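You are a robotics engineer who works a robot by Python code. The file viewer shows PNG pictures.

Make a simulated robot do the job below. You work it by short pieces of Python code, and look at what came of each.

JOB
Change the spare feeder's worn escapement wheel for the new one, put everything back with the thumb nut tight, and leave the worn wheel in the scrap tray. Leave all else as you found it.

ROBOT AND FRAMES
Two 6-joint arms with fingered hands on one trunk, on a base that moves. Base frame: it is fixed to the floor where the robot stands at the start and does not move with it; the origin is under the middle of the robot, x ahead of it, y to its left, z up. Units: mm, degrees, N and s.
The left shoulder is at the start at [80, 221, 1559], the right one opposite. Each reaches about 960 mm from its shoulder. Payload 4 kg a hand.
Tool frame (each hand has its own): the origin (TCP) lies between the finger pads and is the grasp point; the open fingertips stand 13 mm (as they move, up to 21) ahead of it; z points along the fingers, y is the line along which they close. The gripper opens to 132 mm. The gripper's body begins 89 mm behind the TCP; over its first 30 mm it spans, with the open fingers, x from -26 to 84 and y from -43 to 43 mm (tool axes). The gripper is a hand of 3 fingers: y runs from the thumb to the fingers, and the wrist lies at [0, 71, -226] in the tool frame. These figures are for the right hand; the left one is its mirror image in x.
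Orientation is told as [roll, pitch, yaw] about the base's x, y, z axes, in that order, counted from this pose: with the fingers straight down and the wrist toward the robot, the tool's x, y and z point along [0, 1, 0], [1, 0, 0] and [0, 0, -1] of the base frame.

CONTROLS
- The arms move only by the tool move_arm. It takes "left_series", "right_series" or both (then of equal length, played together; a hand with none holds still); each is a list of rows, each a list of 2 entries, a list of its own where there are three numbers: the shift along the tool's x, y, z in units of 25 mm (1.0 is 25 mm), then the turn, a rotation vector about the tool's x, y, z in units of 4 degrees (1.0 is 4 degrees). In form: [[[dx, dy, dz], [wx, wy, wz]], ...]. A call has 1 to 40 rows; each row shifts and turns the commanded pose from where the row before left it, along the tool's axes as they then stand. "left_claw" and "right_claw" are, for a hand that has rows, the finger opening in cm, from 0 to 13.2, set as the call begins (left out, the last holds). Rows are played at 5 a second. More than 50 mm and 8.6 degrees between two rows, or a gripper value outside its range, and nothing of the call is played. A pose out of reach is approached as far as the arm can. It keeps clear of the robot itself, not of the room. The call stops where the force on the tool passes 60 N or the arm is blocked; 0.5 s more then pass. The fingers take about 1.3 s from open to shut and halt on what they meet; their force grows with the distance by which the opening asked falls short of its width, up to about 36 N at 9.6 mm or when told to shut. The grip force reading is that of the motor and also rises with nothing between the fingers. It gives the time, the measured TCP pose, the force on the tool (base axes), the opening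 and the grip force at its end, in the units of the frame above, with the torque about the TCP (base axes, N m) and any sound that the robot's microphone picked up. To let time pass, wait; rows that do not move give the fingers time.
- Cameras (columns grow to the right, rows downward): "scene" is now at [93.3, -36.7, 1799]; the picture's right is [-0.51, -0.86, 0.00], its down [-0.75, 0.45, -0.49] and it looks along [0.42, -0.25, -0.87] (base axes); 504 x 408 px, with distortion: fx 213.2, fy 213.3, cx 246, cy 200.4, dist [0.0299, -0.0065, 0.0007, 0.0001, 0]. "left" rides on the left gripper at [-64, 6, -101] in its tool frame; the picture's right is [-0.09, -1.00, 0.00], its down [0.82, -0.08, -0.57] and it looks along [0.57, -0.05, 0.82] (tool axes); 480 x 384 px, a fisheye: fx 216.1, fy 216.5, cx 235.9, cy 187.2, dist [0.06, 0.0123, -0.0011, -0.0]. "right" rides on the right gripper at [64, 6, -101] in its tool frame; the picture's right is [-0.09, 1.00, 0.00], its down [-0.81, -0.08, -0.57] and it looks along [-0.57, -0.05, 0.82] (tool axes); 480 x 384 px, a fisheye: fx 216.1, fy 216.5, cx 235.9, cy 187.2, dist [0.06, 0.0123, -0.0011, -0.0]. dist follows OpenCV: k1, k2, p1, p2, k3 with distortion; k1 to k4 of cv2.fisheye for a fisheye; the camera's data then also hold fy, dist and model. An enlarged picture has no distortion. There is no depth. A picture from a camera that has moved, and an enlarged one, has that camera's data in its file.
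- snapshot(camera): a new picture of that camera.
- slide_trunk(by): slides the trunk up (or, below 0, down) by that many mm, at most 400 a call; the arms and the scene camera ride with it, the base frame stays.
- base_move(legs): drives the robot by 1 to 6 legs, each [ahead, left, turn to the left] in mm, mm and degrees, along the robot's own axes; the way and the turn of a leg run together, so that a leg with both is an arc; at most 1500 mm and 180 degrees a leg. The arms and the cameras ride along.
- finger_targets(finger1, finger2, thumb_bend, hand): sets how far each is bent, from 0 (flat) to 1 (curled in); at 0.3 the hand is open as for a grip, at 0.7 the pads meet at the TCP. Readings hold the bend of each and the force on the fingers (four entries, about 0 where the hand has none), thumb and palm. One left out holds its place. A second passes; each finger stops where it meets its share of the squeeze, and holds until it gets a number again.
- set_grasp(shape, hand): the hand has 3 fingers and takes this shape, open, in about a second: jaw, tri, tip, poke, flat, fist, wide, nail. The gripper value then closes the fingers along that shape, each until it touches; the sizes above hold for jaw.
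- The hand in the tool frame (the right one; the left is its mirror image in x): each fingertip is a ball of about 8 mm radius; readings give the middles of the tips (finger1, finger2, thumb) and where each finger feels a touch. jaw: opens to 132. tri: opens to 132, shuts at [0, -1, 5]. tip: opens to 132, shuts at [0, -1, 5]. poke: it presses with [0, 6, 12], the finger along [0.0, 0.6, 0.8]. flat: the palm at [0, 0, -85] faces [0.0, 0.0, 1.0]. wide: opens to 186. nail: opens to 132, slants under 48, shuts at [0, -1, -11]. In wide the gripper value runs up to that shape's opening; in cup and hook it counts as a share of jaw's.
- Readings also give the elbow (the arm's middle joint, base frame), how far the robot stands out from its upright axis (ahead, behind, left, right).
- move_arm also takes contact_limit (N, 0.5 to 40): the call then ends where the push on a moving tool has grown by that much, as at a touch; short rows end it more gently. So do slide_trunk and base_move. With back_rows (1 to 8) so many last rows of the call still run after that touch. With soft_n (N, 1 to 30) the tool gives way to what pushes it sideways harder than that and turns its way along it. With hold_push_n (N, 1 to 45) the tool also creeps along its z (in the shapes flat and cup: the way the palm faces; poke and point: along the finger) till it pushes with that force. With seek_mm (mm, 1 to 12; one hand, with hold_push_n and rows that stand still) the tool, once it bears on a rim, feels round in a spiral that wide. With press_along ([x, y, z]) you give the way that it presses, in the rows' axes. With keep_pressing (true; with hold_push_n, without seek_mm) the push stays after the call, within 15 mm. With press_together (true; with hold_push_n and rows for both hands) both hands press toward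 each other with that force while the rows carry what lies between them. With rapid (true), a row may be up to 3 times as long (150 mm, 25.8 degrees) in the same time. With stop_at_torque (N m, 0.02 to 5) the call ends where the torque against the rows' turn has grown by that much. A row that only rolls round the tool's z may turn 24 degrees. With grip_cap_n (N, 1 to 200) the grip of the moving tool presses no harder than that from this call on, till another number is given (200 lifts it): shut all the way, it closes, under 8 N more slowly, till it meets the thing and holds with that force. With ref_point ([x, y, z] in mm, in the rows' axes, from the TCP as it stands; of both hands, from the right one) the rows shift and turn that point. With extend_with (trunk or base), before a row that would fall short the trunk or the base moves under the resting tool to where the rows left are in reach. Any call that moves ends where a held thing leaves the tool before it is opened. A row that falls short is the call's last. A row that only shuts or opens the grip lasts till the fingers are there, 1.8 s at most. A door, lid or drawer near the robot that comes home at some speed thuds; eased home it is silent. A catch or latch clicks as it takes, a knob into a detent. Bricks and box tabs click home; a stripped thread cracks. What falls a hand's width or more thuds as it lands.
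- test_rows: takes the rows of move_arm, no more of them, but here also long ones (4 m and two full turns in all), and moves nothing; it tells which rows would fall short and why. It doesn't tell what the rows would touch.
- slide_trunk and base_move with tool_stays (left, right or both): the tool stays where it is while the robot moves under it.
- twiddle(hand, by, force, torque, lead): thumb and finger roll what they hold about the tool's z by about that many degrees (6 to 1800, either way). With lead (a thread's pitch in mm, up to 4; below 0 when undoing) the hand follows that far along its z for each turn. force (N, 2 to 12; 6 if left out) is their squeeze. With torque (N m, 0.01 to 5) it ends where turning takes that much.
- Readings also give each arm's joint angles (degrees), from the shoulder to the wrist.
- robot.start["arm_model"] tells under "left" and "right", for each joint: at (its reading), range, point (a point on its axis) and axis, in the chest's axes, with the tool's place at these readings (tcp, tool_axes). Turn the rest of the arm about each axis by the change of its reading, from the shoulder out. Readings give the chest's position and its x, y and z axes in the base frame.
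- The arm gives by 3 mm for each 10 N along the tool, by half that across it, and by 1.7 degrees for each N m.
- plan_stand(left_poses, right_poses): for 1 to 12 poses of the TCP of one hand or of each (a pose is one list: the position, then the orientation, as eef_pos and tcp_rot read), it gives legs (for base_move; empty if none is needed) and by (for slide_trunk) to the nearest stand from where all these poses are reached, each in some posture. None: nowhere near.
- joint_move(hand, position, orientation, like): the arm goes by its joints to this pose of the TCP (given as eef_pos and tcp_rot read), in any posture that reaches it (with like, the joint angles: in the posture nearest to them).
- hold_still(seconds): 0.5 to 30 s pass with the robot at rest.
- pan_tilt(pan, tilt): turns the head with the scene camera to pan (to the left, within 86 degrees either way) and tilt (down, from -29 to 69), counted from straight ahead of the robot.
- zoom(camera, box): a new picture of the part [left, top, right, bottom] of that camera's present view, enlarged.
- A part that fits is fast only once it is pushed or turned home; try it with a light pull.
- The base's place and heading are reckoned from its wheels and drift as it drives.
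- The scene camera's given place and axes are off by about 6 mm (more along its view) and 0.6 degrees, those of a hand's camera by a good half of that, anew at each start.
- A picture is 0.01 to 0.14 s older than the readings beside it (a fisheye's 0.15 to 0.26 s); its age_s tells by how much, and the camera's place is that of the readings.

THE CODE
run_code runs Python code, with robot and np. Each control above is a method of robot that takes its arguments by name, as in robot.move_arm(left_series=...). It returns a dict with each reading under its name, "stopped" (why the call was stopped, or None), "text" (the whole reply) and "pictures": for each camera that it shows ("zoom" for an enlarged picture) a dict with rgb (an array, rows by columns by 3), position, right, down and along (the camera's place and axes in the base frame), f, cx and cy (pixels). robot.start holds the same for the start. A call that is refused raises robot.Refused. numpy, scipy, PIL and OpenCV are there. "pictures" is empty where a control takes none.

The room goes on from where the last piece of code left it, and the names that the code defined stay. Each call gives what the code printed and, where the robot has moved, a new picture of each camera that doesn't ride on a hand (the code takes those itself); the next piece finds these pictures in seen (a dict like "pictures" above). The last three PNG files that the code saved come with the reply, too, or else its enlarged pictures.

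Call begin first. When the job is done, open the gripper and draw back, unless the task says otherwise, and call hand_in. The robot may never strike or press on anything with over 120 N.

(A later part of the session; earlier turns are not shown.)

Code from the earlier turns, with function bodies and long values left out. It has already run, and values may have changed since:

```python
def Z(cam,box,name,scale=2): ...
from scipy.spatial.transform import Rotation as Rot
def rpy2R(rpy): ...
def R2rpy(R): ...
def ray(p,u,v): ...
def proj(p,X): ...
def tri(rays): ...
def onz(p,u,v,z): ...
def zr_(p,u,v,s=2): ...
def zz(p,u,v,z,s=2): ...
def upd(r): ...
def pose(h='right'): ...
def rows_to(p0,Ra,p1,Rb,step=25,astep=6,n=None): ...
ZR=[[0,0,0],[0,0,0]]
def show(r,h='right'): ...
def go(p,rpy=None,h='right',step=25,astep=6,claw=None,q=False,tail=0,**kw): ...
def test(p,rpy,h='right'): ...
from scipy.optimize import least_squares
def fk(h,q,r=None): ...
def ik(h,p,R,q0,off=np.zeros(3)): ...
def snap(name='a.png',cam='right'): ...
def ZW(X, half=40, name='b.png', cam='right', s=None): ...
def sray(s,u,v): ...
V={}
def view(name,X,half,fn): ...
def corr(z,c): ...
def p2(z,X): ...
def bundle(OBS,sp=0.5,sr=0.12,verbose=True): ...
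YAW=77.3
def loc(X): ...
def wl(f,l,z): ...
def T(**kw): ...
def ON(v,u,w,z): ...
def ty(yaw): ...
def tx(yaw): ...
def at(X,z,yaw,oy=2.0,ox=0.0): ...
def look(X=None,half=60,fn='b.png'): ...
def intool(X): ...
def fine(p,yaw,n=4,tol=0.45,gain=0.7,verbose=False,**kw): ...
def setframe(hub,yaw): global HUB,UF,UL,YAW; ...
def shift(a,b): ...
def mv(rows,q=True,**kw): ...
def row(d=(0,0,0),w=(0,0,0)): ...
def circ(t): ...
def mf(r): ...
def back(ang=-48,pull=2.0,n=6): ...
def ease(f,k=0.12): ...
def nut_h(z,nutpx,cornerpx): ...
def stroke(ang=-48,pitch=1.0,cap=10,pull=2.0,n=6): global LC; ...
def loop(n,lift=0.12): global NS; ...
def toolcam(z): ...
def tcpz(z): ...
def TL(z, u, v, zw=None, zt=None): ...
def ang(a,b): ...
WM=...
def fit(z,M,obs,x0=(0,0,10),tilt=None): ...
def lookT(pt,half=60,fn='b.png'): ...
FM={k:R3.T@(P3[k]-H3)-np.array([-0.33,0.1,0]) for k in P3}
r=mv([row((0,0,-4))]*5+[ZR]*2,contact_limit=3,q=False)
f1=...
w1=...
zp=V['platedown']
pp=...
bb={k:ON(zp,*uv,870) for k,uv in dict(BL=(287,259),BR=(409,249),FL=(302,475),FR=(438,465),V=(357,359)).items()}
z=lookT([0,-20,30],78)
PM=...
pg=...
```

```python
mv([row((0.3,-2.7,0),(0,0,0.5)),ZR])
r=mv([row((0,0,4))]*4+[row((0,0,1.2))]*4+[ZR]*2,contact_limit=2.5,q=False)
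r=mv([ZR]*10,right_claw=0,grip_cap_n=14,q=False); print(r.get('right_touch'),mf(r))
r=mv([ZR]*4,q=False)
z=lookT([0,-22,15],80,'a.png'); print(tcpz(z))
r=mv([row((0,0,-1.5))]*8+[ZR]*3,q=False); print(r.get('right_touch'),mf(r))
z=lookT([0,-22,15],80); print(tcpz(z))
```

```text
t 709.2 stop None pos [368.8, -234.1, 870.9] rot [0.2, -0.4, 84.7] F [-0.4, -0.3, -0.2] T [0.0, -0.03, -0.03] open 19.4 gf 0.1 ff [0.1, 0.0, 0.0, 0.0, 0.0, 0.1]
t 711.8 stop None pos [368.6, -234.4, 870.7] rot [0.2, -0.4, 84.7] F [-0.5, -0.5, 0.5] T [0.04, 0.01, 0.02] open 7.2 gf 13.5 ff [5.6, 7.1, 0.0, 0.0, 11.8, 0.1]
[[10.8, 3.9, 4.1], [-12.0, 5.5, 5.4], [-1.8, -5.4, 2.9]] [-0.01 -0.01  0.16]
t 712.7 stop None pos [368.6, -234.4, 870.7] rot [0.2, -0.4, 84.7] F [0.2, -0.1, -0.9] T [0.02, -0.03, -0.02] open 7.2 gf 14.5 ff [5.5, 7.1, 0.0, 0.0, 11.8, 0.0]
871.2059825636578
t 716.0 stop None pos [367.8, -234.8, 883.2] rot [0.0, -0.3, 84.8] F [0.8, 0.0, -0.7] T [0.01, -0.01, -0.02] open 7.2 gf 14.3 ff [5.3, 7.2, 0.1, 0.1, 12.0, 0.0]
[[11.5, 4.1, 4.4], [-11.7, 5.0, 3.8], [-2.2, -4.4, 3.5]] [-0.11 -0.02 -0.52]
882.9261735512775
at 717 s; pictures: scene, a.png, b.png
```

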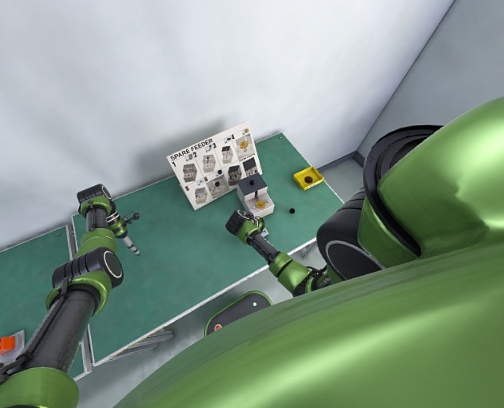

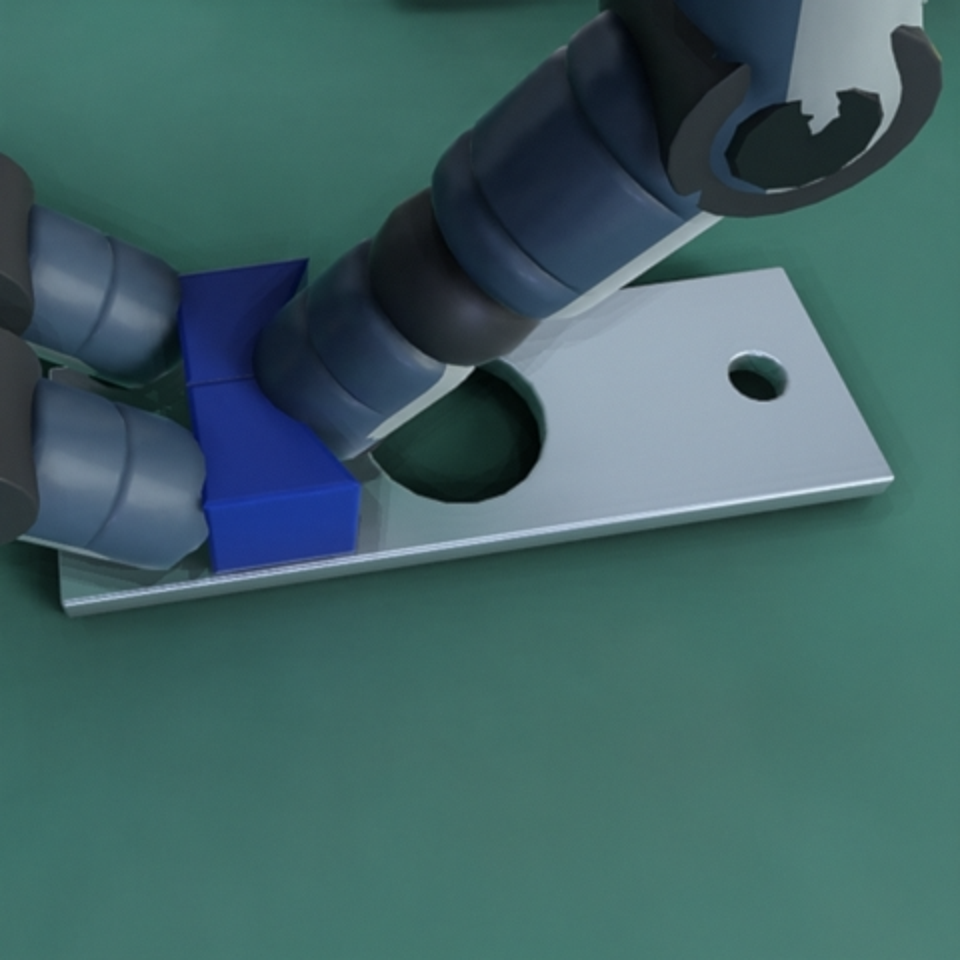

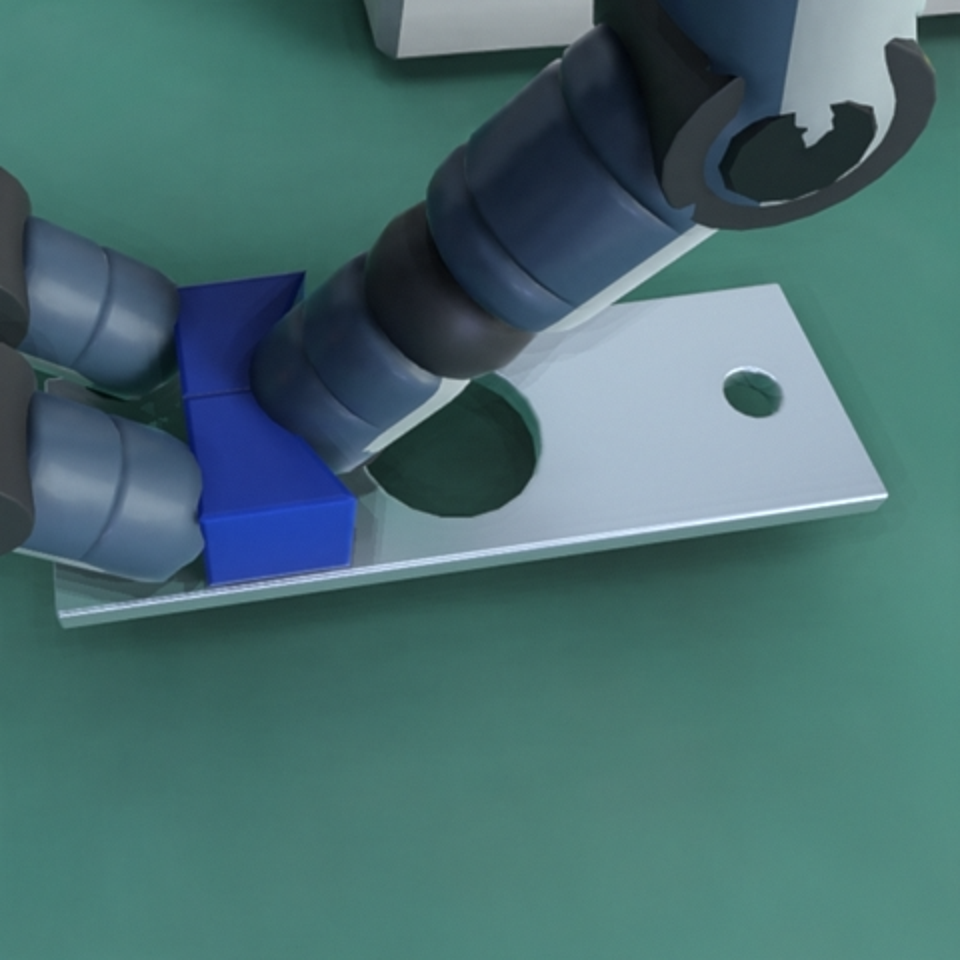

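```python
pobs=dict(stud=(753,392),FL=(58,614),FR=(888,494),BR=(778,284),bBL=(178,289),bBR=(305,271),bFL=(203,518),bFR=(356,498),bM=(185,398),cFL=(209,585),cFR=(351,566))
ph=fit(z,PM,pobs,x0=(0,-26,17),tilt=3)
V['plateheld']=z
```

```text
fit xyz [ -0.98 -26.93  16.04] rz -2.68 rx,ry [ 1.38 -0.09] rms 1.64 sd [0.1  0.05 0.16 0.09 0.14 0.23]
at 717 s; pictures: none, as the robot has not moved
```

```python
Rpl=Rot.from_rotvec([ph[4]*0.8,ph[5],ph[3]],degrees=True).as_matrix()
Rt=rpy2R([0,0,85.4])@Rpl.T
def tcp_for(ztop): return np.array([471.6,-335.8,ztop])-Rt@ph[:3]
print(R2rpy(Rt),tcp_for(965))
go([368,-235,1000],None,q=True,step=10)
go(tcp_for(984),Rt,q=True,step=8)
go(tcp_for(962),Rt,step=4,contact_limit=2,tail=3)
z=lookT([10,-25,25],88); print(tcpz(z))
```

```text
[ 0.11 -1.1  82.71] [ 474.03 -309.28  981.55]
t 725.7 stop None pos [474.4, -308.3, 980.1] rot [0.1, -1.3, 82.7] F [-0.2, 0.2, -0.7] T [0.03, 0.03, 0.01] open 7.1 gf 14.0 ff [5.2, 7.2, 0.0, 0.0, 12.2, 0.1]
979.2342041763053
at 727 s; pictures: scene, b.png
```

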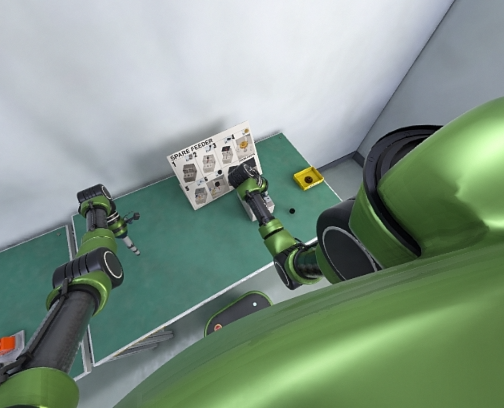

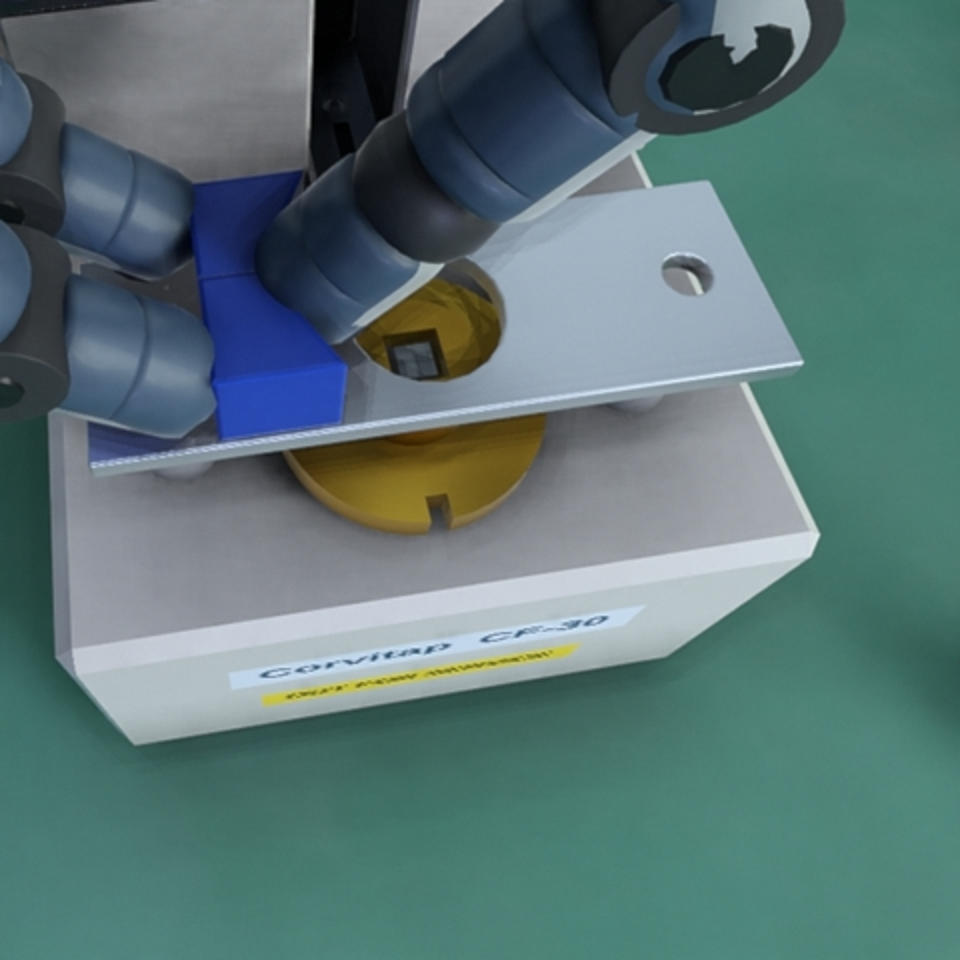

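```python
Rw=Rot.from_rotvec([0,0,-1.1],degrees=True)
FM2=dict(FM); FM2.update({k:Rw.apply(np.array(v,float))+[0.1,0.05,-0.2] for k,v in WM.items()})
def fit2(z,M,obs,x0,r0=(0,0),tilt=0.3):
    c=toolcam(z); ks=list(obs); Xm=np.array([M[k] for k in ks],float); U=np.array([obs[k] for k in ks],float)
    def f(x):
        Rm=Rot.from_rotvec([x[4],x[5],x[3]],degrees=True)
        return np.r_[(p2(c,Rm.apply(Xm)+x[:3])-U).ravel(), (x[4:6]-r0)/tilt]
    s=least_squares(f,np.r_[x0,0,0,0]); print('fit',s.x,'rms',round(float(np.sqrt(np.mean(s.fun[:-2]**2))),2)); return s.x
def level(z):
    rv=Rot.from_matrix(z['tcp'][1].T@rpy2R([0,0,R2rpy(z['tcp'][1])[2]])).as_rotvec(degrees=True); return rv[:2]
def relp(p,f):
    Rf=Rot.from_rotvec([f[4],f[5],f[3]],degrees=True); Rp=Rot.from_rotvec([p[4],p[5],p[3]],degrees=True)
    out={k:Rf.inv().apply(Rp.apply(np.array(PM[k],float))+p[:3]-f[:3]) for k in ('pin','big','stud')}
    print(out,(Rf.inv()*Rp).as_rotvec(degrees=True)); return out
zg=V['plategrip']
fg=fit2(zg,FM2,dict(stud=(798,385),lTL=(164,865),lTR=(755,801),lBL=(172,893),lBR=(734,829),botR=(766,887),screw=(349,103),slotL=(349,129),slotR=(369,128),nFbL=(456,681),nFbR=(486,678)),(0,-26,10),level(zg))
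relp(pg,fg)
f1=fit2(z,FM2,dict(lTL=(229,672),lTR=(645,604),lBL=(232,689),lBR=(627,624),botL=(135,745),botR=(664,657),screw=(334,105),sBL=(381,335),sBR=(435,328),nFiL=(426,497),nFiR=(447,494),nFbL=(430,534),nFbR=(451,531)),(0,-26,30),level(z))
p1=fit2(z,PM,dict(stud=(688,274),FL=(90,464),FR=(804,362),BR=(709,181),bBL=(193,185),bBR=(302,170),bFL=(215,381),bFR=(346,363),bM=(199,279),cFL=(220,440),cFR=(343,422)),(0,-26,16),(1,0),2)
relp(p1,f1);
```

```text
fit [ -1.29 -26.54  10.3    0.11   0.06   0.4 ] rms 3.06
{'pin': array([ 0.65, 37.89,  6.72]), 'big': array([ 0.44, -0.11,  6.66]), 'stud': array([  0.23, -38.11,   6.61])} [ 0.08 -0.31 -0.32]
fit [ -1.89 -27.56  30.39  -2.4    1.06   0.1 ] rms 1.32
fit [ -1.12 -27.03  16.18  -2.65   1.44   0.29] rms 1.5
{'pin': array([  0.94,  38.29, -13.97]), 'big': array([  0.77,   0.3 , -14.22]), 'stud': array([  0.61, -37.7 , -14.47])} [ 0.38  0.2  -0.25]
at 727 s; pictures: none, as the robot has not moved
```

```python
mv([row((-0.5,-0.35,0),(0,0,0.15)),ZR],ref_point=[-1,-27,16])
r=mv([row((0,-0.02,1.2))]*6+[ZR]*3,contact_limit=2,q=False)
z=lookT([10,-25,25],88); print(tcpz(z))
```

```text
t 729.2 stop None pos [475.2, -311.3, 972.2] rot [0.1, -1.3, 82.7] F [0.2, 0.3, 0.1] T [0.0, 0.0, 0.03] open 6.9 gf 14.4 ff [5.0, 7.5, 0.0, 0.0, 12.4, 0.0]
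972.0814537345152
at 730 s; pictures: scene, b.png
```

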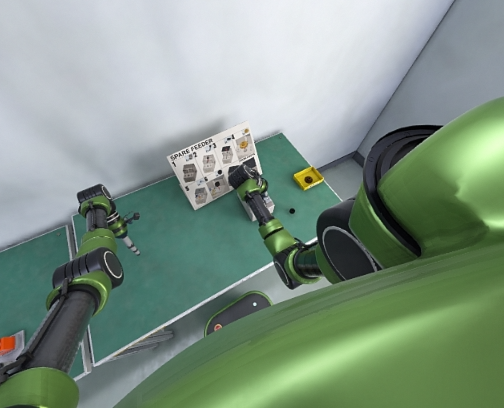

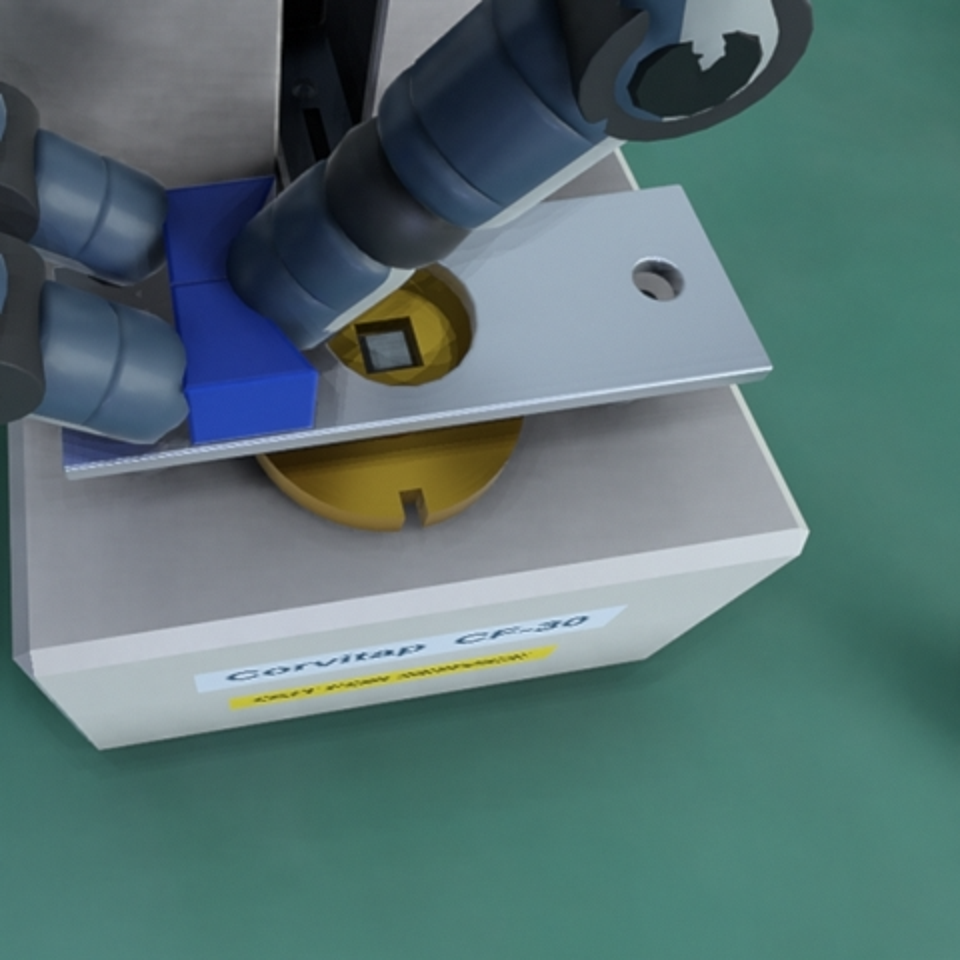

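```python
f1=fit2(z,FM2,dict(lTL=(194,675),lTR=(628,604),lBL=(197,693),lBR=(609,625),botL=(100,750),botR=(646,659),screw=(303,91),sBL=(353,324),sBR=(410,317),sFR=(423,366),sFL=(365,374),nFiL=(400,491),nFiR=(422,488),nFbL=(404,530),nFbR=(426,527)),(0,-26,30),level(z))
p1=fit2(z,PM,dict(stud=(658,279),FL=(64,467),FR=(773,367),BR=(680,185),bBL=(165,190),bBR=(274,175),bFL=(187,386),bFR=(317,369),bM=(171,285),cFL=(192,444),cFR=(314,427)),(0,-26,16),(1,0),2)
o=relp(p1,f1)
e=-(o['big'][:2]-[0.25,0]); print(e)
if np.abs(e).max()<1.6:
    if np.abs(e).max()>0.25: mv([row((e[0],e[1],0)),ZR])
    for i in range(3):
        r=mv([row((0,-0.01,0.7))]*4+[ZR]*3,contact_limit=2.5,q=False); f=mf(r); print(f)
        if r['stopped']: break
    z=lookT([10,-25,20],88); print(tcpz(z))
```

```text
fit [ -0.42 -26.53  22.72  -2.39   1.3    0.16] rms 1.68
fit [ -1.18 -27.12  16.    -2.48   1.65  -0.4 ] rms 1.47
{'pin': array([-0.65, 37.23, -6.46]), 'big': array([-0.7 , -0.76, -6.71]), 'stud': array([ -0.75, -38.76,  -6.95])} [ 0.37 -0.55 -0.08]
[0.95 0.76]
t 732.3 stop None pos [474.3, -308.4, 969.9] rot [0.0, -1.3, 82.8] F [-0.6, 0.6, 0.2] T [-0.01, 0.01, -0.02] open 6.9 gf 13.9 ff [5.0, 7.5, 0.1, 0.1, 12.5, 0.0]
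[ 0.27 -0.06 -0.39]
t 733.9 stop None pos [474.4, -309.4, 966.8] rot [0.0, -1.3, 82.8] F [0.6, -0.7, 0.0] T [0.0, 0.04, 0.0] open 6.9 gf 14.3 ff [5.6, 7.2, 0.0, 0.0, 12.9, 0.1]
[-0.23 -0.3  -0.32]
t 735.5 stop None pos [473.9, -308.7, 963.9] rot [0.1, -1.3, 82.9] F [0.0, -1.8, -0.8] T [0.02, 0.0, -0.01] open 6.9 gf 13.8 ff [5.5, 7.4, 0.0, 0.1, 12.8, 0.0]
[-0.01 -0.37 -0.24]
964.7842041763051
at 737 s; pictures: scene, b.png
```

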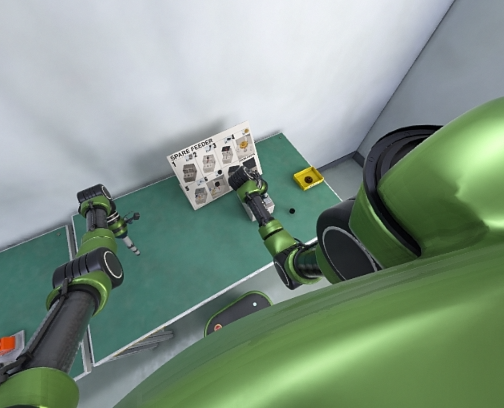

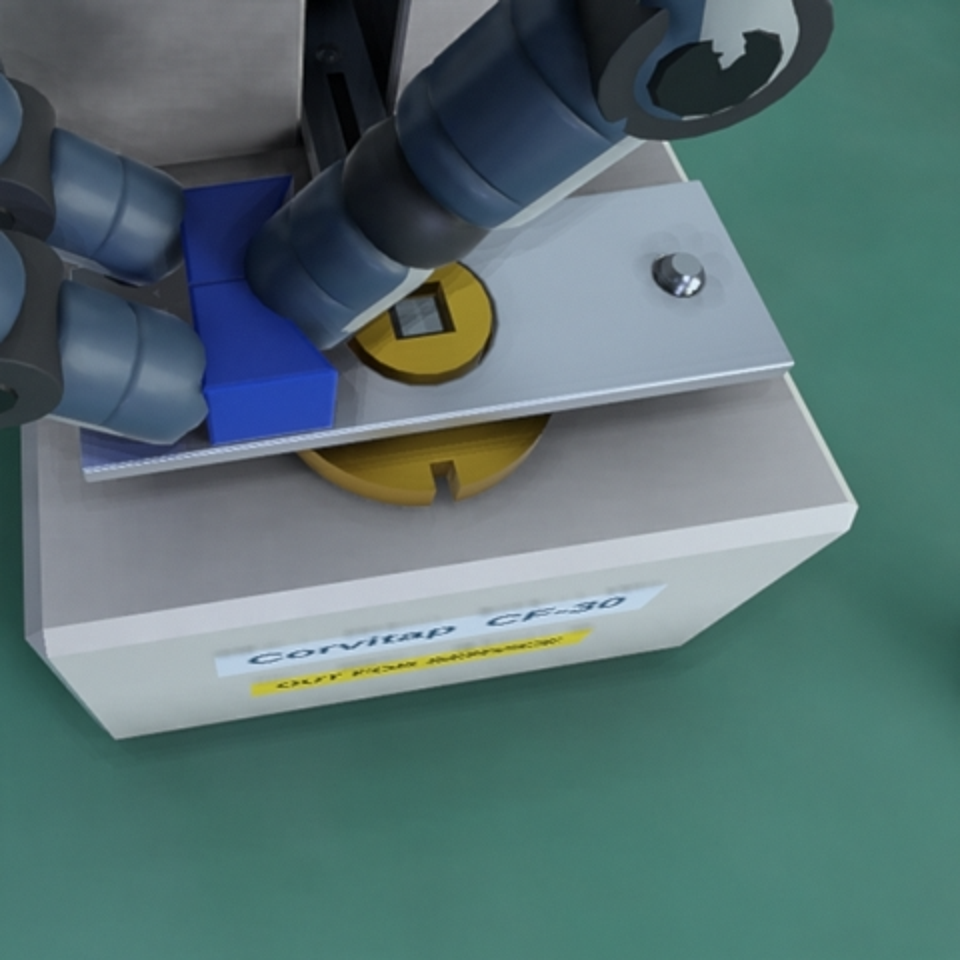

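```python
r=mv([row((0,0,0.6))]*12+[ZR]*3,contact_limit=3,q=False); print(mf(r),r.get('right_touch'))
r=mv([ZR]*6,hold_push_n=3,q=False); print(mf(r),r.get('right_touch'))
z=lookT([10,-25,15],88); print(tcpz(z))
```

```text
t 739.3 stop stopped in row 11 (right hand): the force on the tool changed by as much as was asked; the commanded pose now lies on the row's line, as far along as the tool got pos [476.3, -308.8, 959.1] rot [0.1, -1.3, 82.9] F [-0.4, -0.5, -0.2] T [0.0, -0.01, 0.01] open 7.4 gf 13.3 ff [5.5, 6.4, 0.0, 0.0, 13.0, 0.0]
[-0.4 -0.5 -0.2] [[11.2, 2.1, 4.1], [-11.7, 3.5, 3.6], [-1.0, -6.0, 3.8]]
t 740.7 stop None pos [476.2, -308.9, 958.7] rot [0.1, -1.3, 82.8] F [0.4, 1.1, 1.5] T [-0.02, 0.0, 0.03] open 7.9 gf 13.9 ff [6.0, 7.2, 0.0, 0.0, 14.4, 0.0]
[-0.17 -0.43  2.44] [[11.0, 2.7, 4.5], [-12.5, 4.3, 4.2], [-1.0, -7.9, 4.8]]
958.6842041763052
at 742 s; pictures: scene, b.png
```

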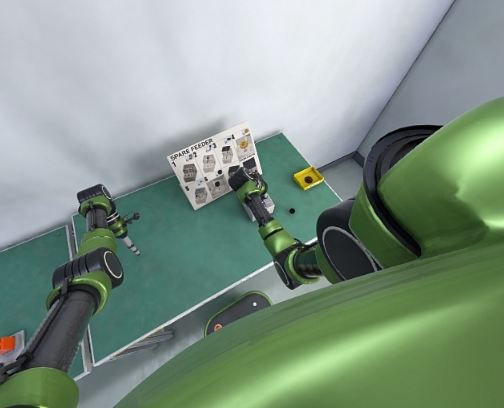

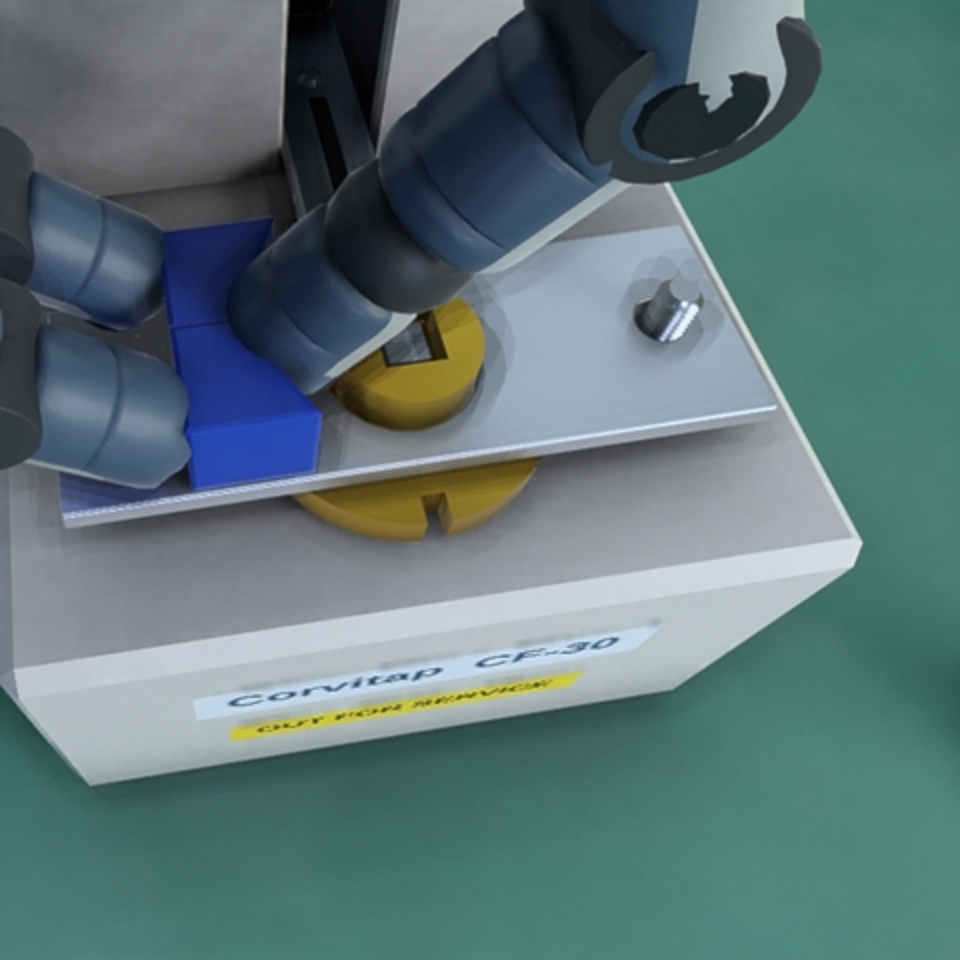

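```python
r=mv([row((0,0,-0.8))]+[ZR]*2,q=False)
r=mv([ZR]*6,right_claw=1.2,q=False); print(r.get('right_touch'))
r=mv([row((0,0,-1))]*8+[ZR]*2,contact_limit=3,q=False)
r=mv([row((0,0,-5))]*4+[ZR]*2,right_claw=2.5,q=False)
go([455,-330,1020],[0,0,YAW],q=True,step=10,claw=13,tail=3)
z=look(wl(0,0,940),half=66,fn='a.png'); V['P1']=z
go([372,-318,1015],[0,0,YAW],q=True,step=15,tail=3)
z=look(wl(0,0,940),half=52,fn='b.png'); V['P2']=z
```

```text
t 742.6 stop None pos [476.2, -308.9, 958.7] rot [0.1, -1.3, 82.9] F [0.6, -1.4, 3.2] T [-0.02, 0.01, 0.01] open 7.6 gf 13.7 ff [5.2, 6.8, 0.0, 0.1, 14.9, 0.0]
t 744.2 stop None pos [475.0, -307.8, 959.8] rot [0.1, -1.3, 82.9] F [-0.7, 0.0, 2.4] T [-0.03, -0.03, -0.02] open 11.4 gf 0.1 ff [0.0, 0.1, 0.0, 0.1, 7.8, 0.0]
[None, None, [-1.9, -13.7, 7.0]]
t 746.4 stop None pos [475.3, -308.6, 966.6] rot [0.1, -1.3, 82.7] F [-0.6, 0.0, -0.2] T [-0.04, 0.01, -0.01] open 10.9 gf 0.0 ff [0.0, 0.2, 0.0, 0.0, 0.0, 0.0]
t 747.7 stop None pos [473.3, -308.6, 986.1] rot [0.1, -1.3, 82.8] F [-0.1, -1.2, -0.4] T [0.01, 0.01, 0.0] open 24.7 gf 0.0 ff [0.0, 0.0, 0.1, 0.1, 0.0, 0.0]
at 752 s; pictures: scene, a.png, b.png
```

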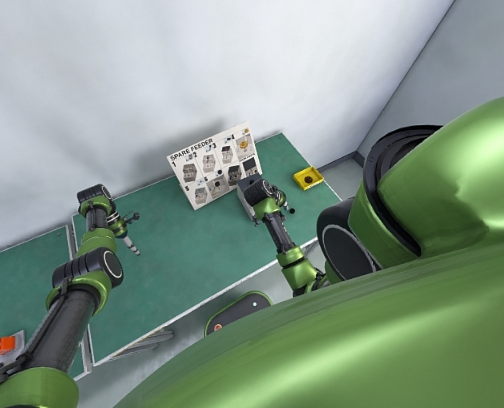

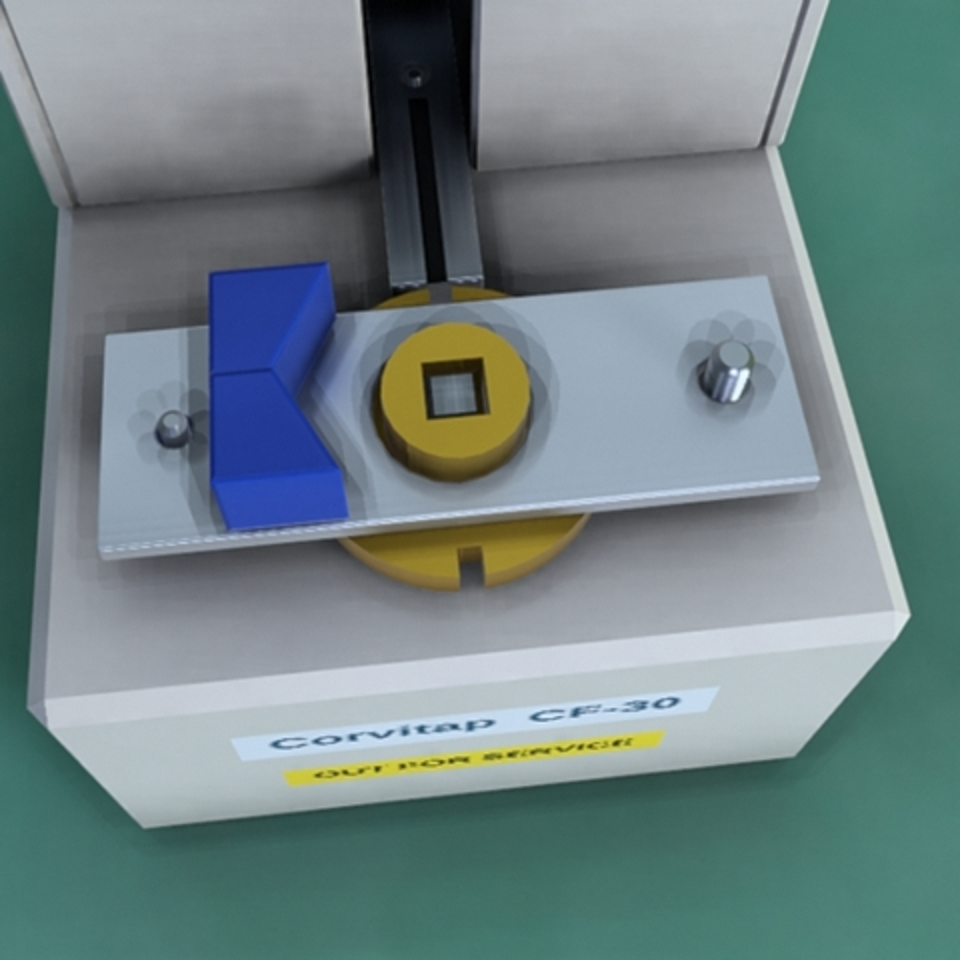

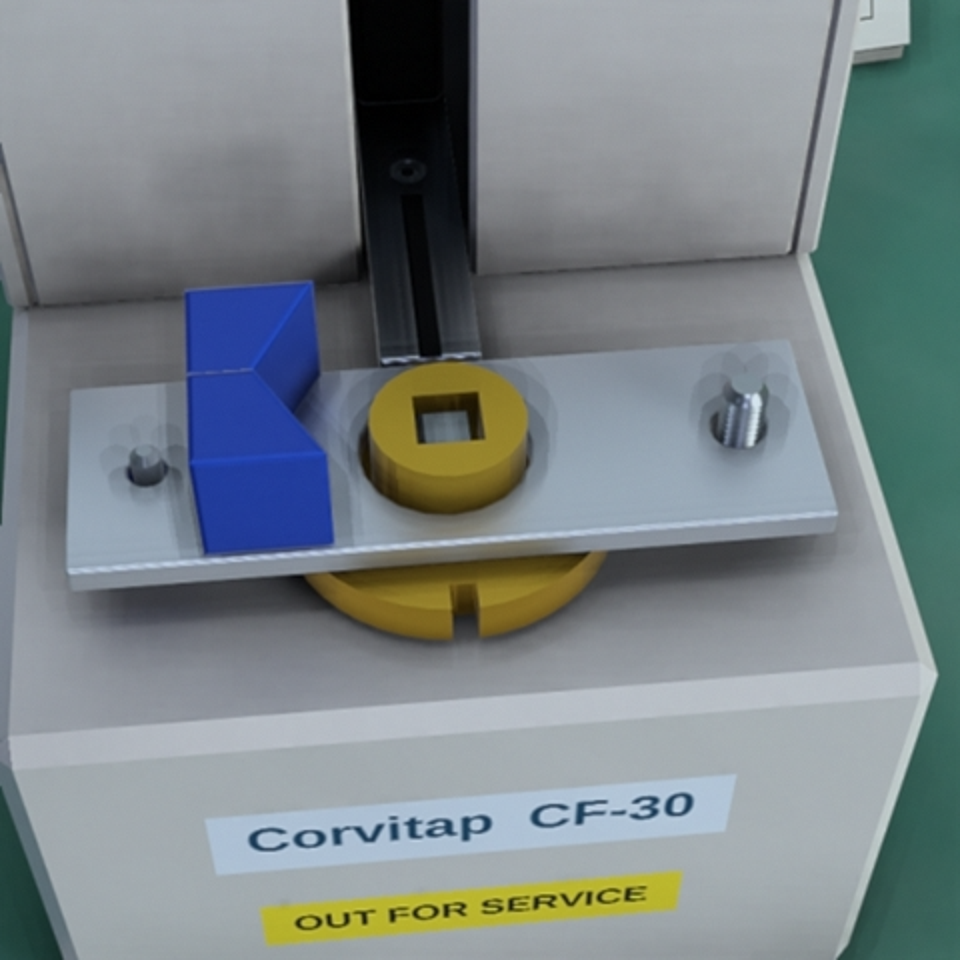

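```python
zq=V['P1']
f1=fit2(zq,FM2,dict(stud=(735,353),pin=(171,419),lTL=(229,739),lTR=(721,686),lBL=(243,761),lBR=(709,711),botL=(144,828),botR=(793,756),screw=(415,75),slotL=(408,99),slotR=(428,98),wL=(77,206),wR=(760,147),sBL=(421,362),sBR=(484,357),sFR=(489,414),sFL=(426,420)),(0,0,70),level(zq))
p1=fit2(zq,PM,dict(FL=(99,547),FR=(820,477),BR=(766,276),bBL=(209,272),bBR=(329,262),bFL=(212,480),bFR=(342,469),bV=(273,369),bM=(211,374),cFL=(229,531),cFR=(347,518)),(0,0,75),level(zq),1)
relp(p1,f1)
p_,R_=zq['tcp']; print('feeder origin',p_+R_@f1[:3], 'stud',p_+R_@(f1[:3]+Rot.from_rotvec([f1[4],f1[5],f1[3]],degrees=True).apply(FM['stud'])))
NUTB=np.array([389.0,-476.0,870.5])
go([385,-470,1000],[0,0,95],q=True,claw=3.4)
go(at(NUTB,892,95,oy=3),[0,0,95],step=12,contact_limit=3,tail=3)
z=lookT([0,3,22],55); print(tcpz(z))
```

```text
fit [-17.4   -5.07  70.98   0.06  -0.24  -0.2 ] rms 1.27
fit [-18.08  -4.81  77.68  -0.37   0.08  -0.42] rms 1.02
{'pin': array([-0.37, 38.23,  6.92]), 'big': array([-0.66,  0.23,  6.71]), 'stud': array([ -0.95, -37.77,   6.5 ])} [ 0.31 -0.22 -0.44]
feeder origin [ 472.91 -336.28  949.85] stud [ 469.86 -374.01  951.75]
t 759.3 stop None pos [392.1, -479.9, 891.3] rot [0.2, 0.0, 95.1] F [0.5, -0.1, 0.0] T [0.03, 0.0, -0.05] open 33.9 gf 0.0 ff [0.0, 0.0, 0.0, 0.1, 0.0, 0.0]
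891.2782434124596
at 760 s; pictures: scene, b.png
```

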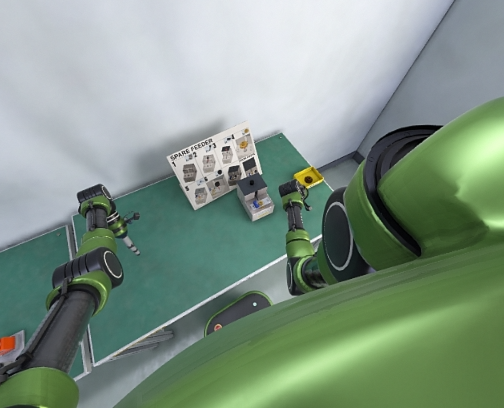

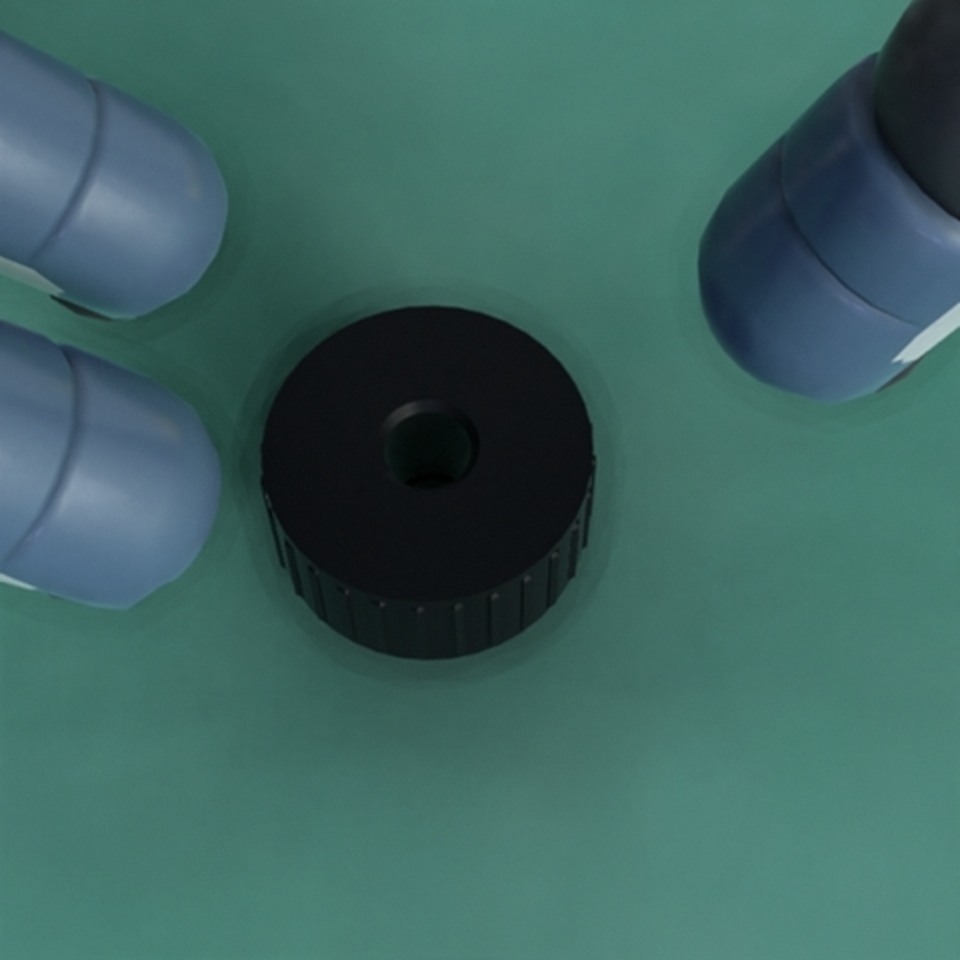

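```python
def circfit(z,pts,zt):
    Q=np.array([TL(z,*uv,zt=zt)[:2] for uv in pts]); A=np.c_[2*Q,np.ones(len(Q))]; s=np.linalg.lstsq(A,(Q**2).sum(1),rcond=None)[0]
    return s[:2],np.sqrt(s[2]+s[:2]@s[:2])
pts=[(430,306),(261,455),(594,452),(428,601)]
for zt_ in (19.5,21,22.5): print(zt_,circfit(z,pts,zt_),TL(z,430,443,zt=zt_))
c=TL(z,430,443,870.3)
mv([row((c[0],c[1]-3,0)),ZR])
r=mv([row((0,0,4))]*4+[row((0,0,1.5))]*4+[ZR]*2,contact_limit=2.5,q=False)
z=lookT([0,3,0],55,'a.png'); print(tcpz(z)); za=z
r=mv([ZR]*10,right_claw=0,grip_cap_n=12,q=False); print(r.get('right_touch'),mf(r), circ(r['right_touch']))
r=mv([ZR]*4,q=False)
z=lookT([0,3,0],55); print(tcpz(z)); V['nutgrip']=z
```

```text
19.5 (array([2.4 , 2.93]), np.float64(12.74838222965915)) [ 2.19  2.74 19.5 ]
21 (array([1.6 , 2.92]), np.float64(12.906124437866769)) [ 1.38  2.72 21.  ]
22.5 (array([0.79, 2.91]), np.float64(13.063866646074388)) [ 0.57  2.71 22.5 ]
t 763.1 stop None pos [391.3, -478.9, 868.5] rot [0.2, 0.0, 95.2] F [-0.1, 0.8, -0.1] T [0.02, -0.04, 0.02] open 33.9 gf 0.0 ff [0.0, 0.1, 0.0, 0.0, 0.0, 0.0]
868.0282434124595
t 767.1 stop None pos [391.2, -478.8, 868.3] rot [0.2, 0.0, 95.1] F [-0.7, 0.2, -0.5] T [0.01, 0.01, -0.02] open 17.8 gf 12.6 ff [5.6, 4.7, 0.0, 0.1, 10.5, 0.1]
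[[9.4, 11.8, 5.2], [-8.5, 11.1, 5.5], [0.0, -11.4, 4.0]] [0.02 0.2  0.23] (array([0.83, 1.77]), np.float64(13.194626528045998))
t 768.0 stop None pos [391.2, -478.8, 868.3] rot [0.2, 0.0, 95.1] F [-0.7, 0.0, 0.8] T [-0.01, -0.02, 0.01] open 17.8 gf 11.6 ff [5.7, 4.7, 0.0, 0.1, 10.5, 0.0]
867.9782434124595
at 769 s; pictures: scene, a.png, b.png
```

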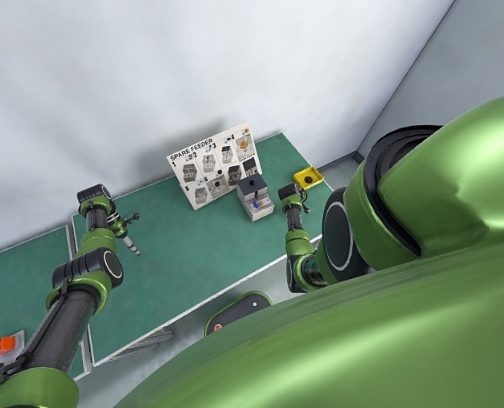

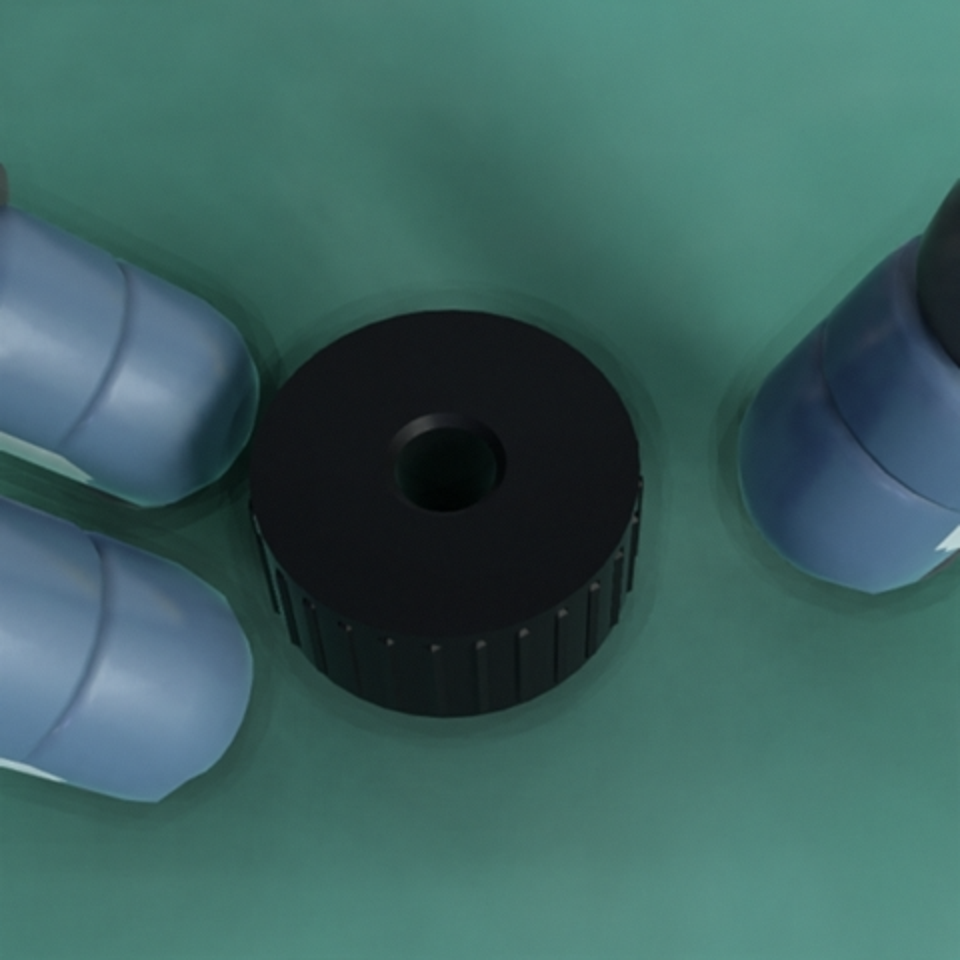

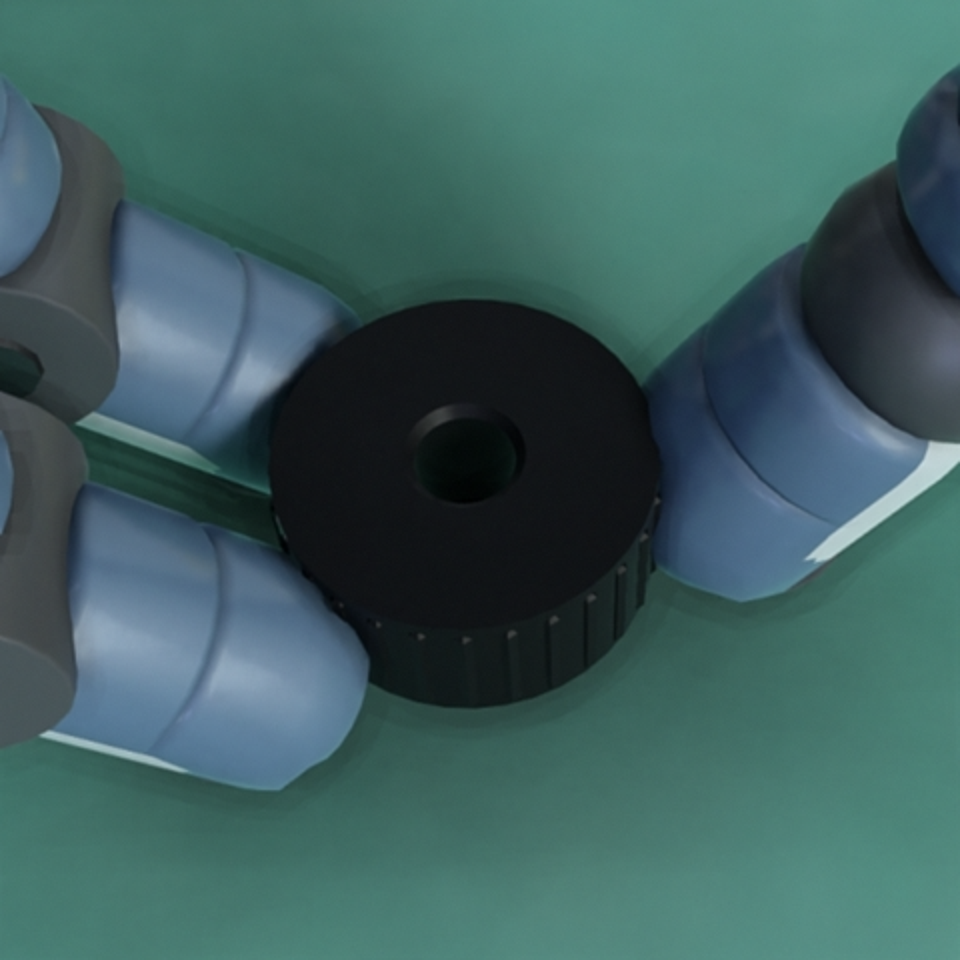

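```python
for zt_ in (-3,-2,-1): print(zt_,circfit(z,[(466,299),(269,470),(662,475),(465,628)],zt_),TL(z,466,454,zt=zt_))
r=mv([row((0,0,-3))]*5+[ZR]*2,q=False)
go([392,-478,1000],None,q=True,step=12)
STUD=np.array([469.2,-373.8,951.5])
YN=126
go([440,-410,1003],[0,0,YN],q=True,step=8,astep=4)
go(at(STUD,1003,YN,oy=1.8),[0,0,YN],step=6,tail=3)
z=lookT([0,2,30],66); print(tcpz(z)); V['nuthigh']=z
```

```text
-3 (array([1.04, 1.86]), np.float64(12.951487723467837)) [ 1.11  1.87 -3.  ]
-2 (array([0.37, 1.84]), np.float64(13.082672932125929)) [ 0.43  1.85 -2.  ]
-1 (array([-0.31,  1.82]), np.float64(13.213858140784033)) [-0.24  1.84 -1.  ]
t 770.5 stop None pos [390.9, -478.8, 883.4] rot [0.2, 0.0, 95.2] F [0.6, 0.9, -0.4] T [0.0, 0.01, 0.01] open 17.8 gf 11.6 ff [6.2, 4.8, 0.0, 0.0, 10.7, 0.1]
t 778.0 stop None pos [471.0, -374.4, 1002.5] rot [0.4, 0.0, 126.0] F [0.4, 0.0, 0.2] T [-0.03, 0.02, 0.0] open 17.8 gf 12.4 ff [6.1, 5.0, 0.1, 0.0, 10.7, 0.0]
1002.3617758323161
at 779 s; pictures: scene, b.png
```

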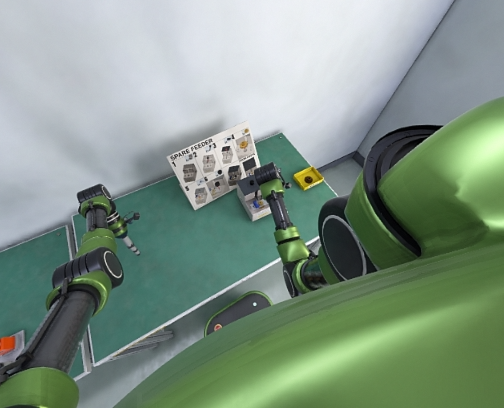

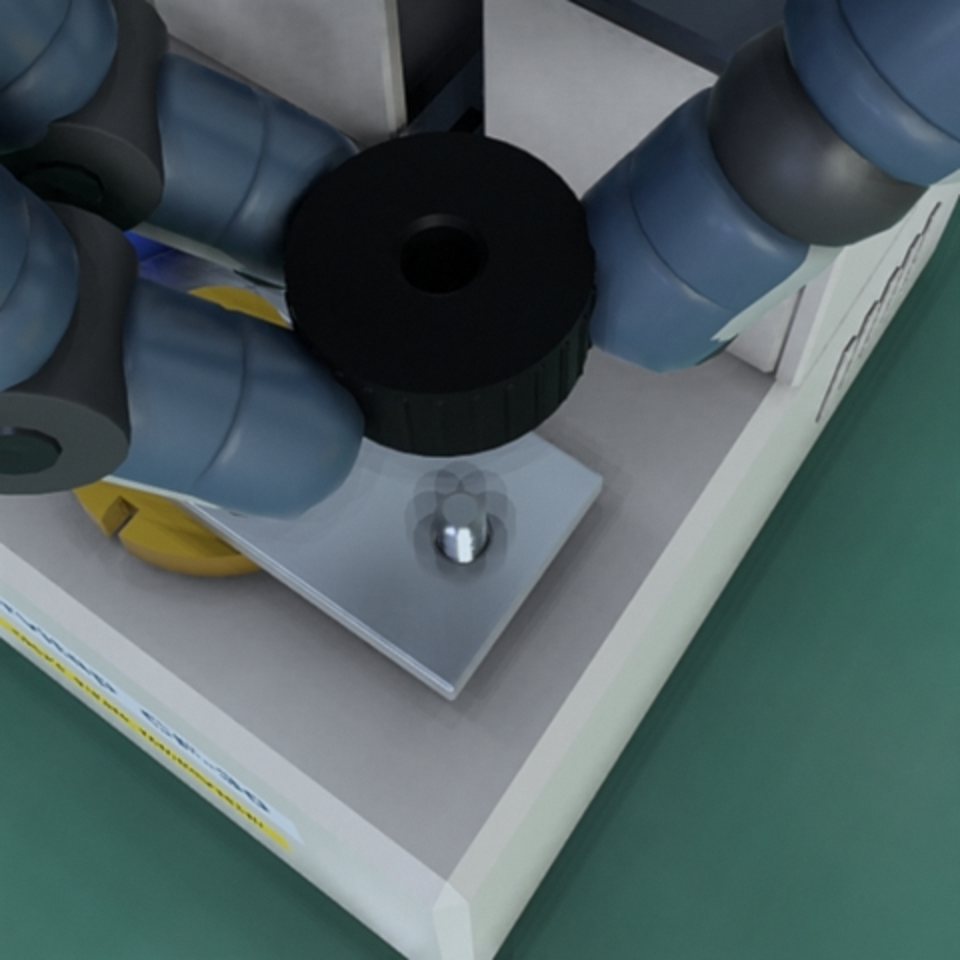

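```python
nh=TL(z,444,253,zt=-2.5); print('nut',nh,circfit(z,[(440,130),(285,268),(596,270),(442,397)],-2.5))
st=TL(z,460,509,951.4); fr=TL(z,452,689,942.7); br=TL(z,602,477,942.7); print(st,fr,br,np.linalg.norm(fr-br), 'stud-fr',st-fr)
SFR=(st-fr)[:2]
e=st[:2]-nh[:2]; print(e)
mv([row((e[0],e[1],0)),ZR])
r=mv([row((0,0,5))]*5+[row((0,0,1.5))]*3+[ZR]*3,contact_limit=2,q=False)
z=lookT([0,2,12],60); print(tcpz(z))
```

```text
nut [ 0.52  1.58 -2.5 ] (array([0.68, 1.85]), np.float64(13.097036050761915))
[-0.33  1.27 50.96] [17.22  3.78 59.66] [ -6.72 -16.44  59.66] 31.33431361281389 stud-fr [-17.55  -2.5   -8.7 ]
[-0.86 -0.31]
t 781.9 stop None pos [472.9, -375.4, 973.4] rot [0.5, 0.0, 126.0] F [0.2, 0.3, 0.5] T [-0.01, -0.01, -0.04] open 17.8 gf 12.3 ff [6.1, 4.9, 0.1, 0.1, 10.6, 0.1]
973.817837415964
at 783 s; pictures: scene, b.png
```

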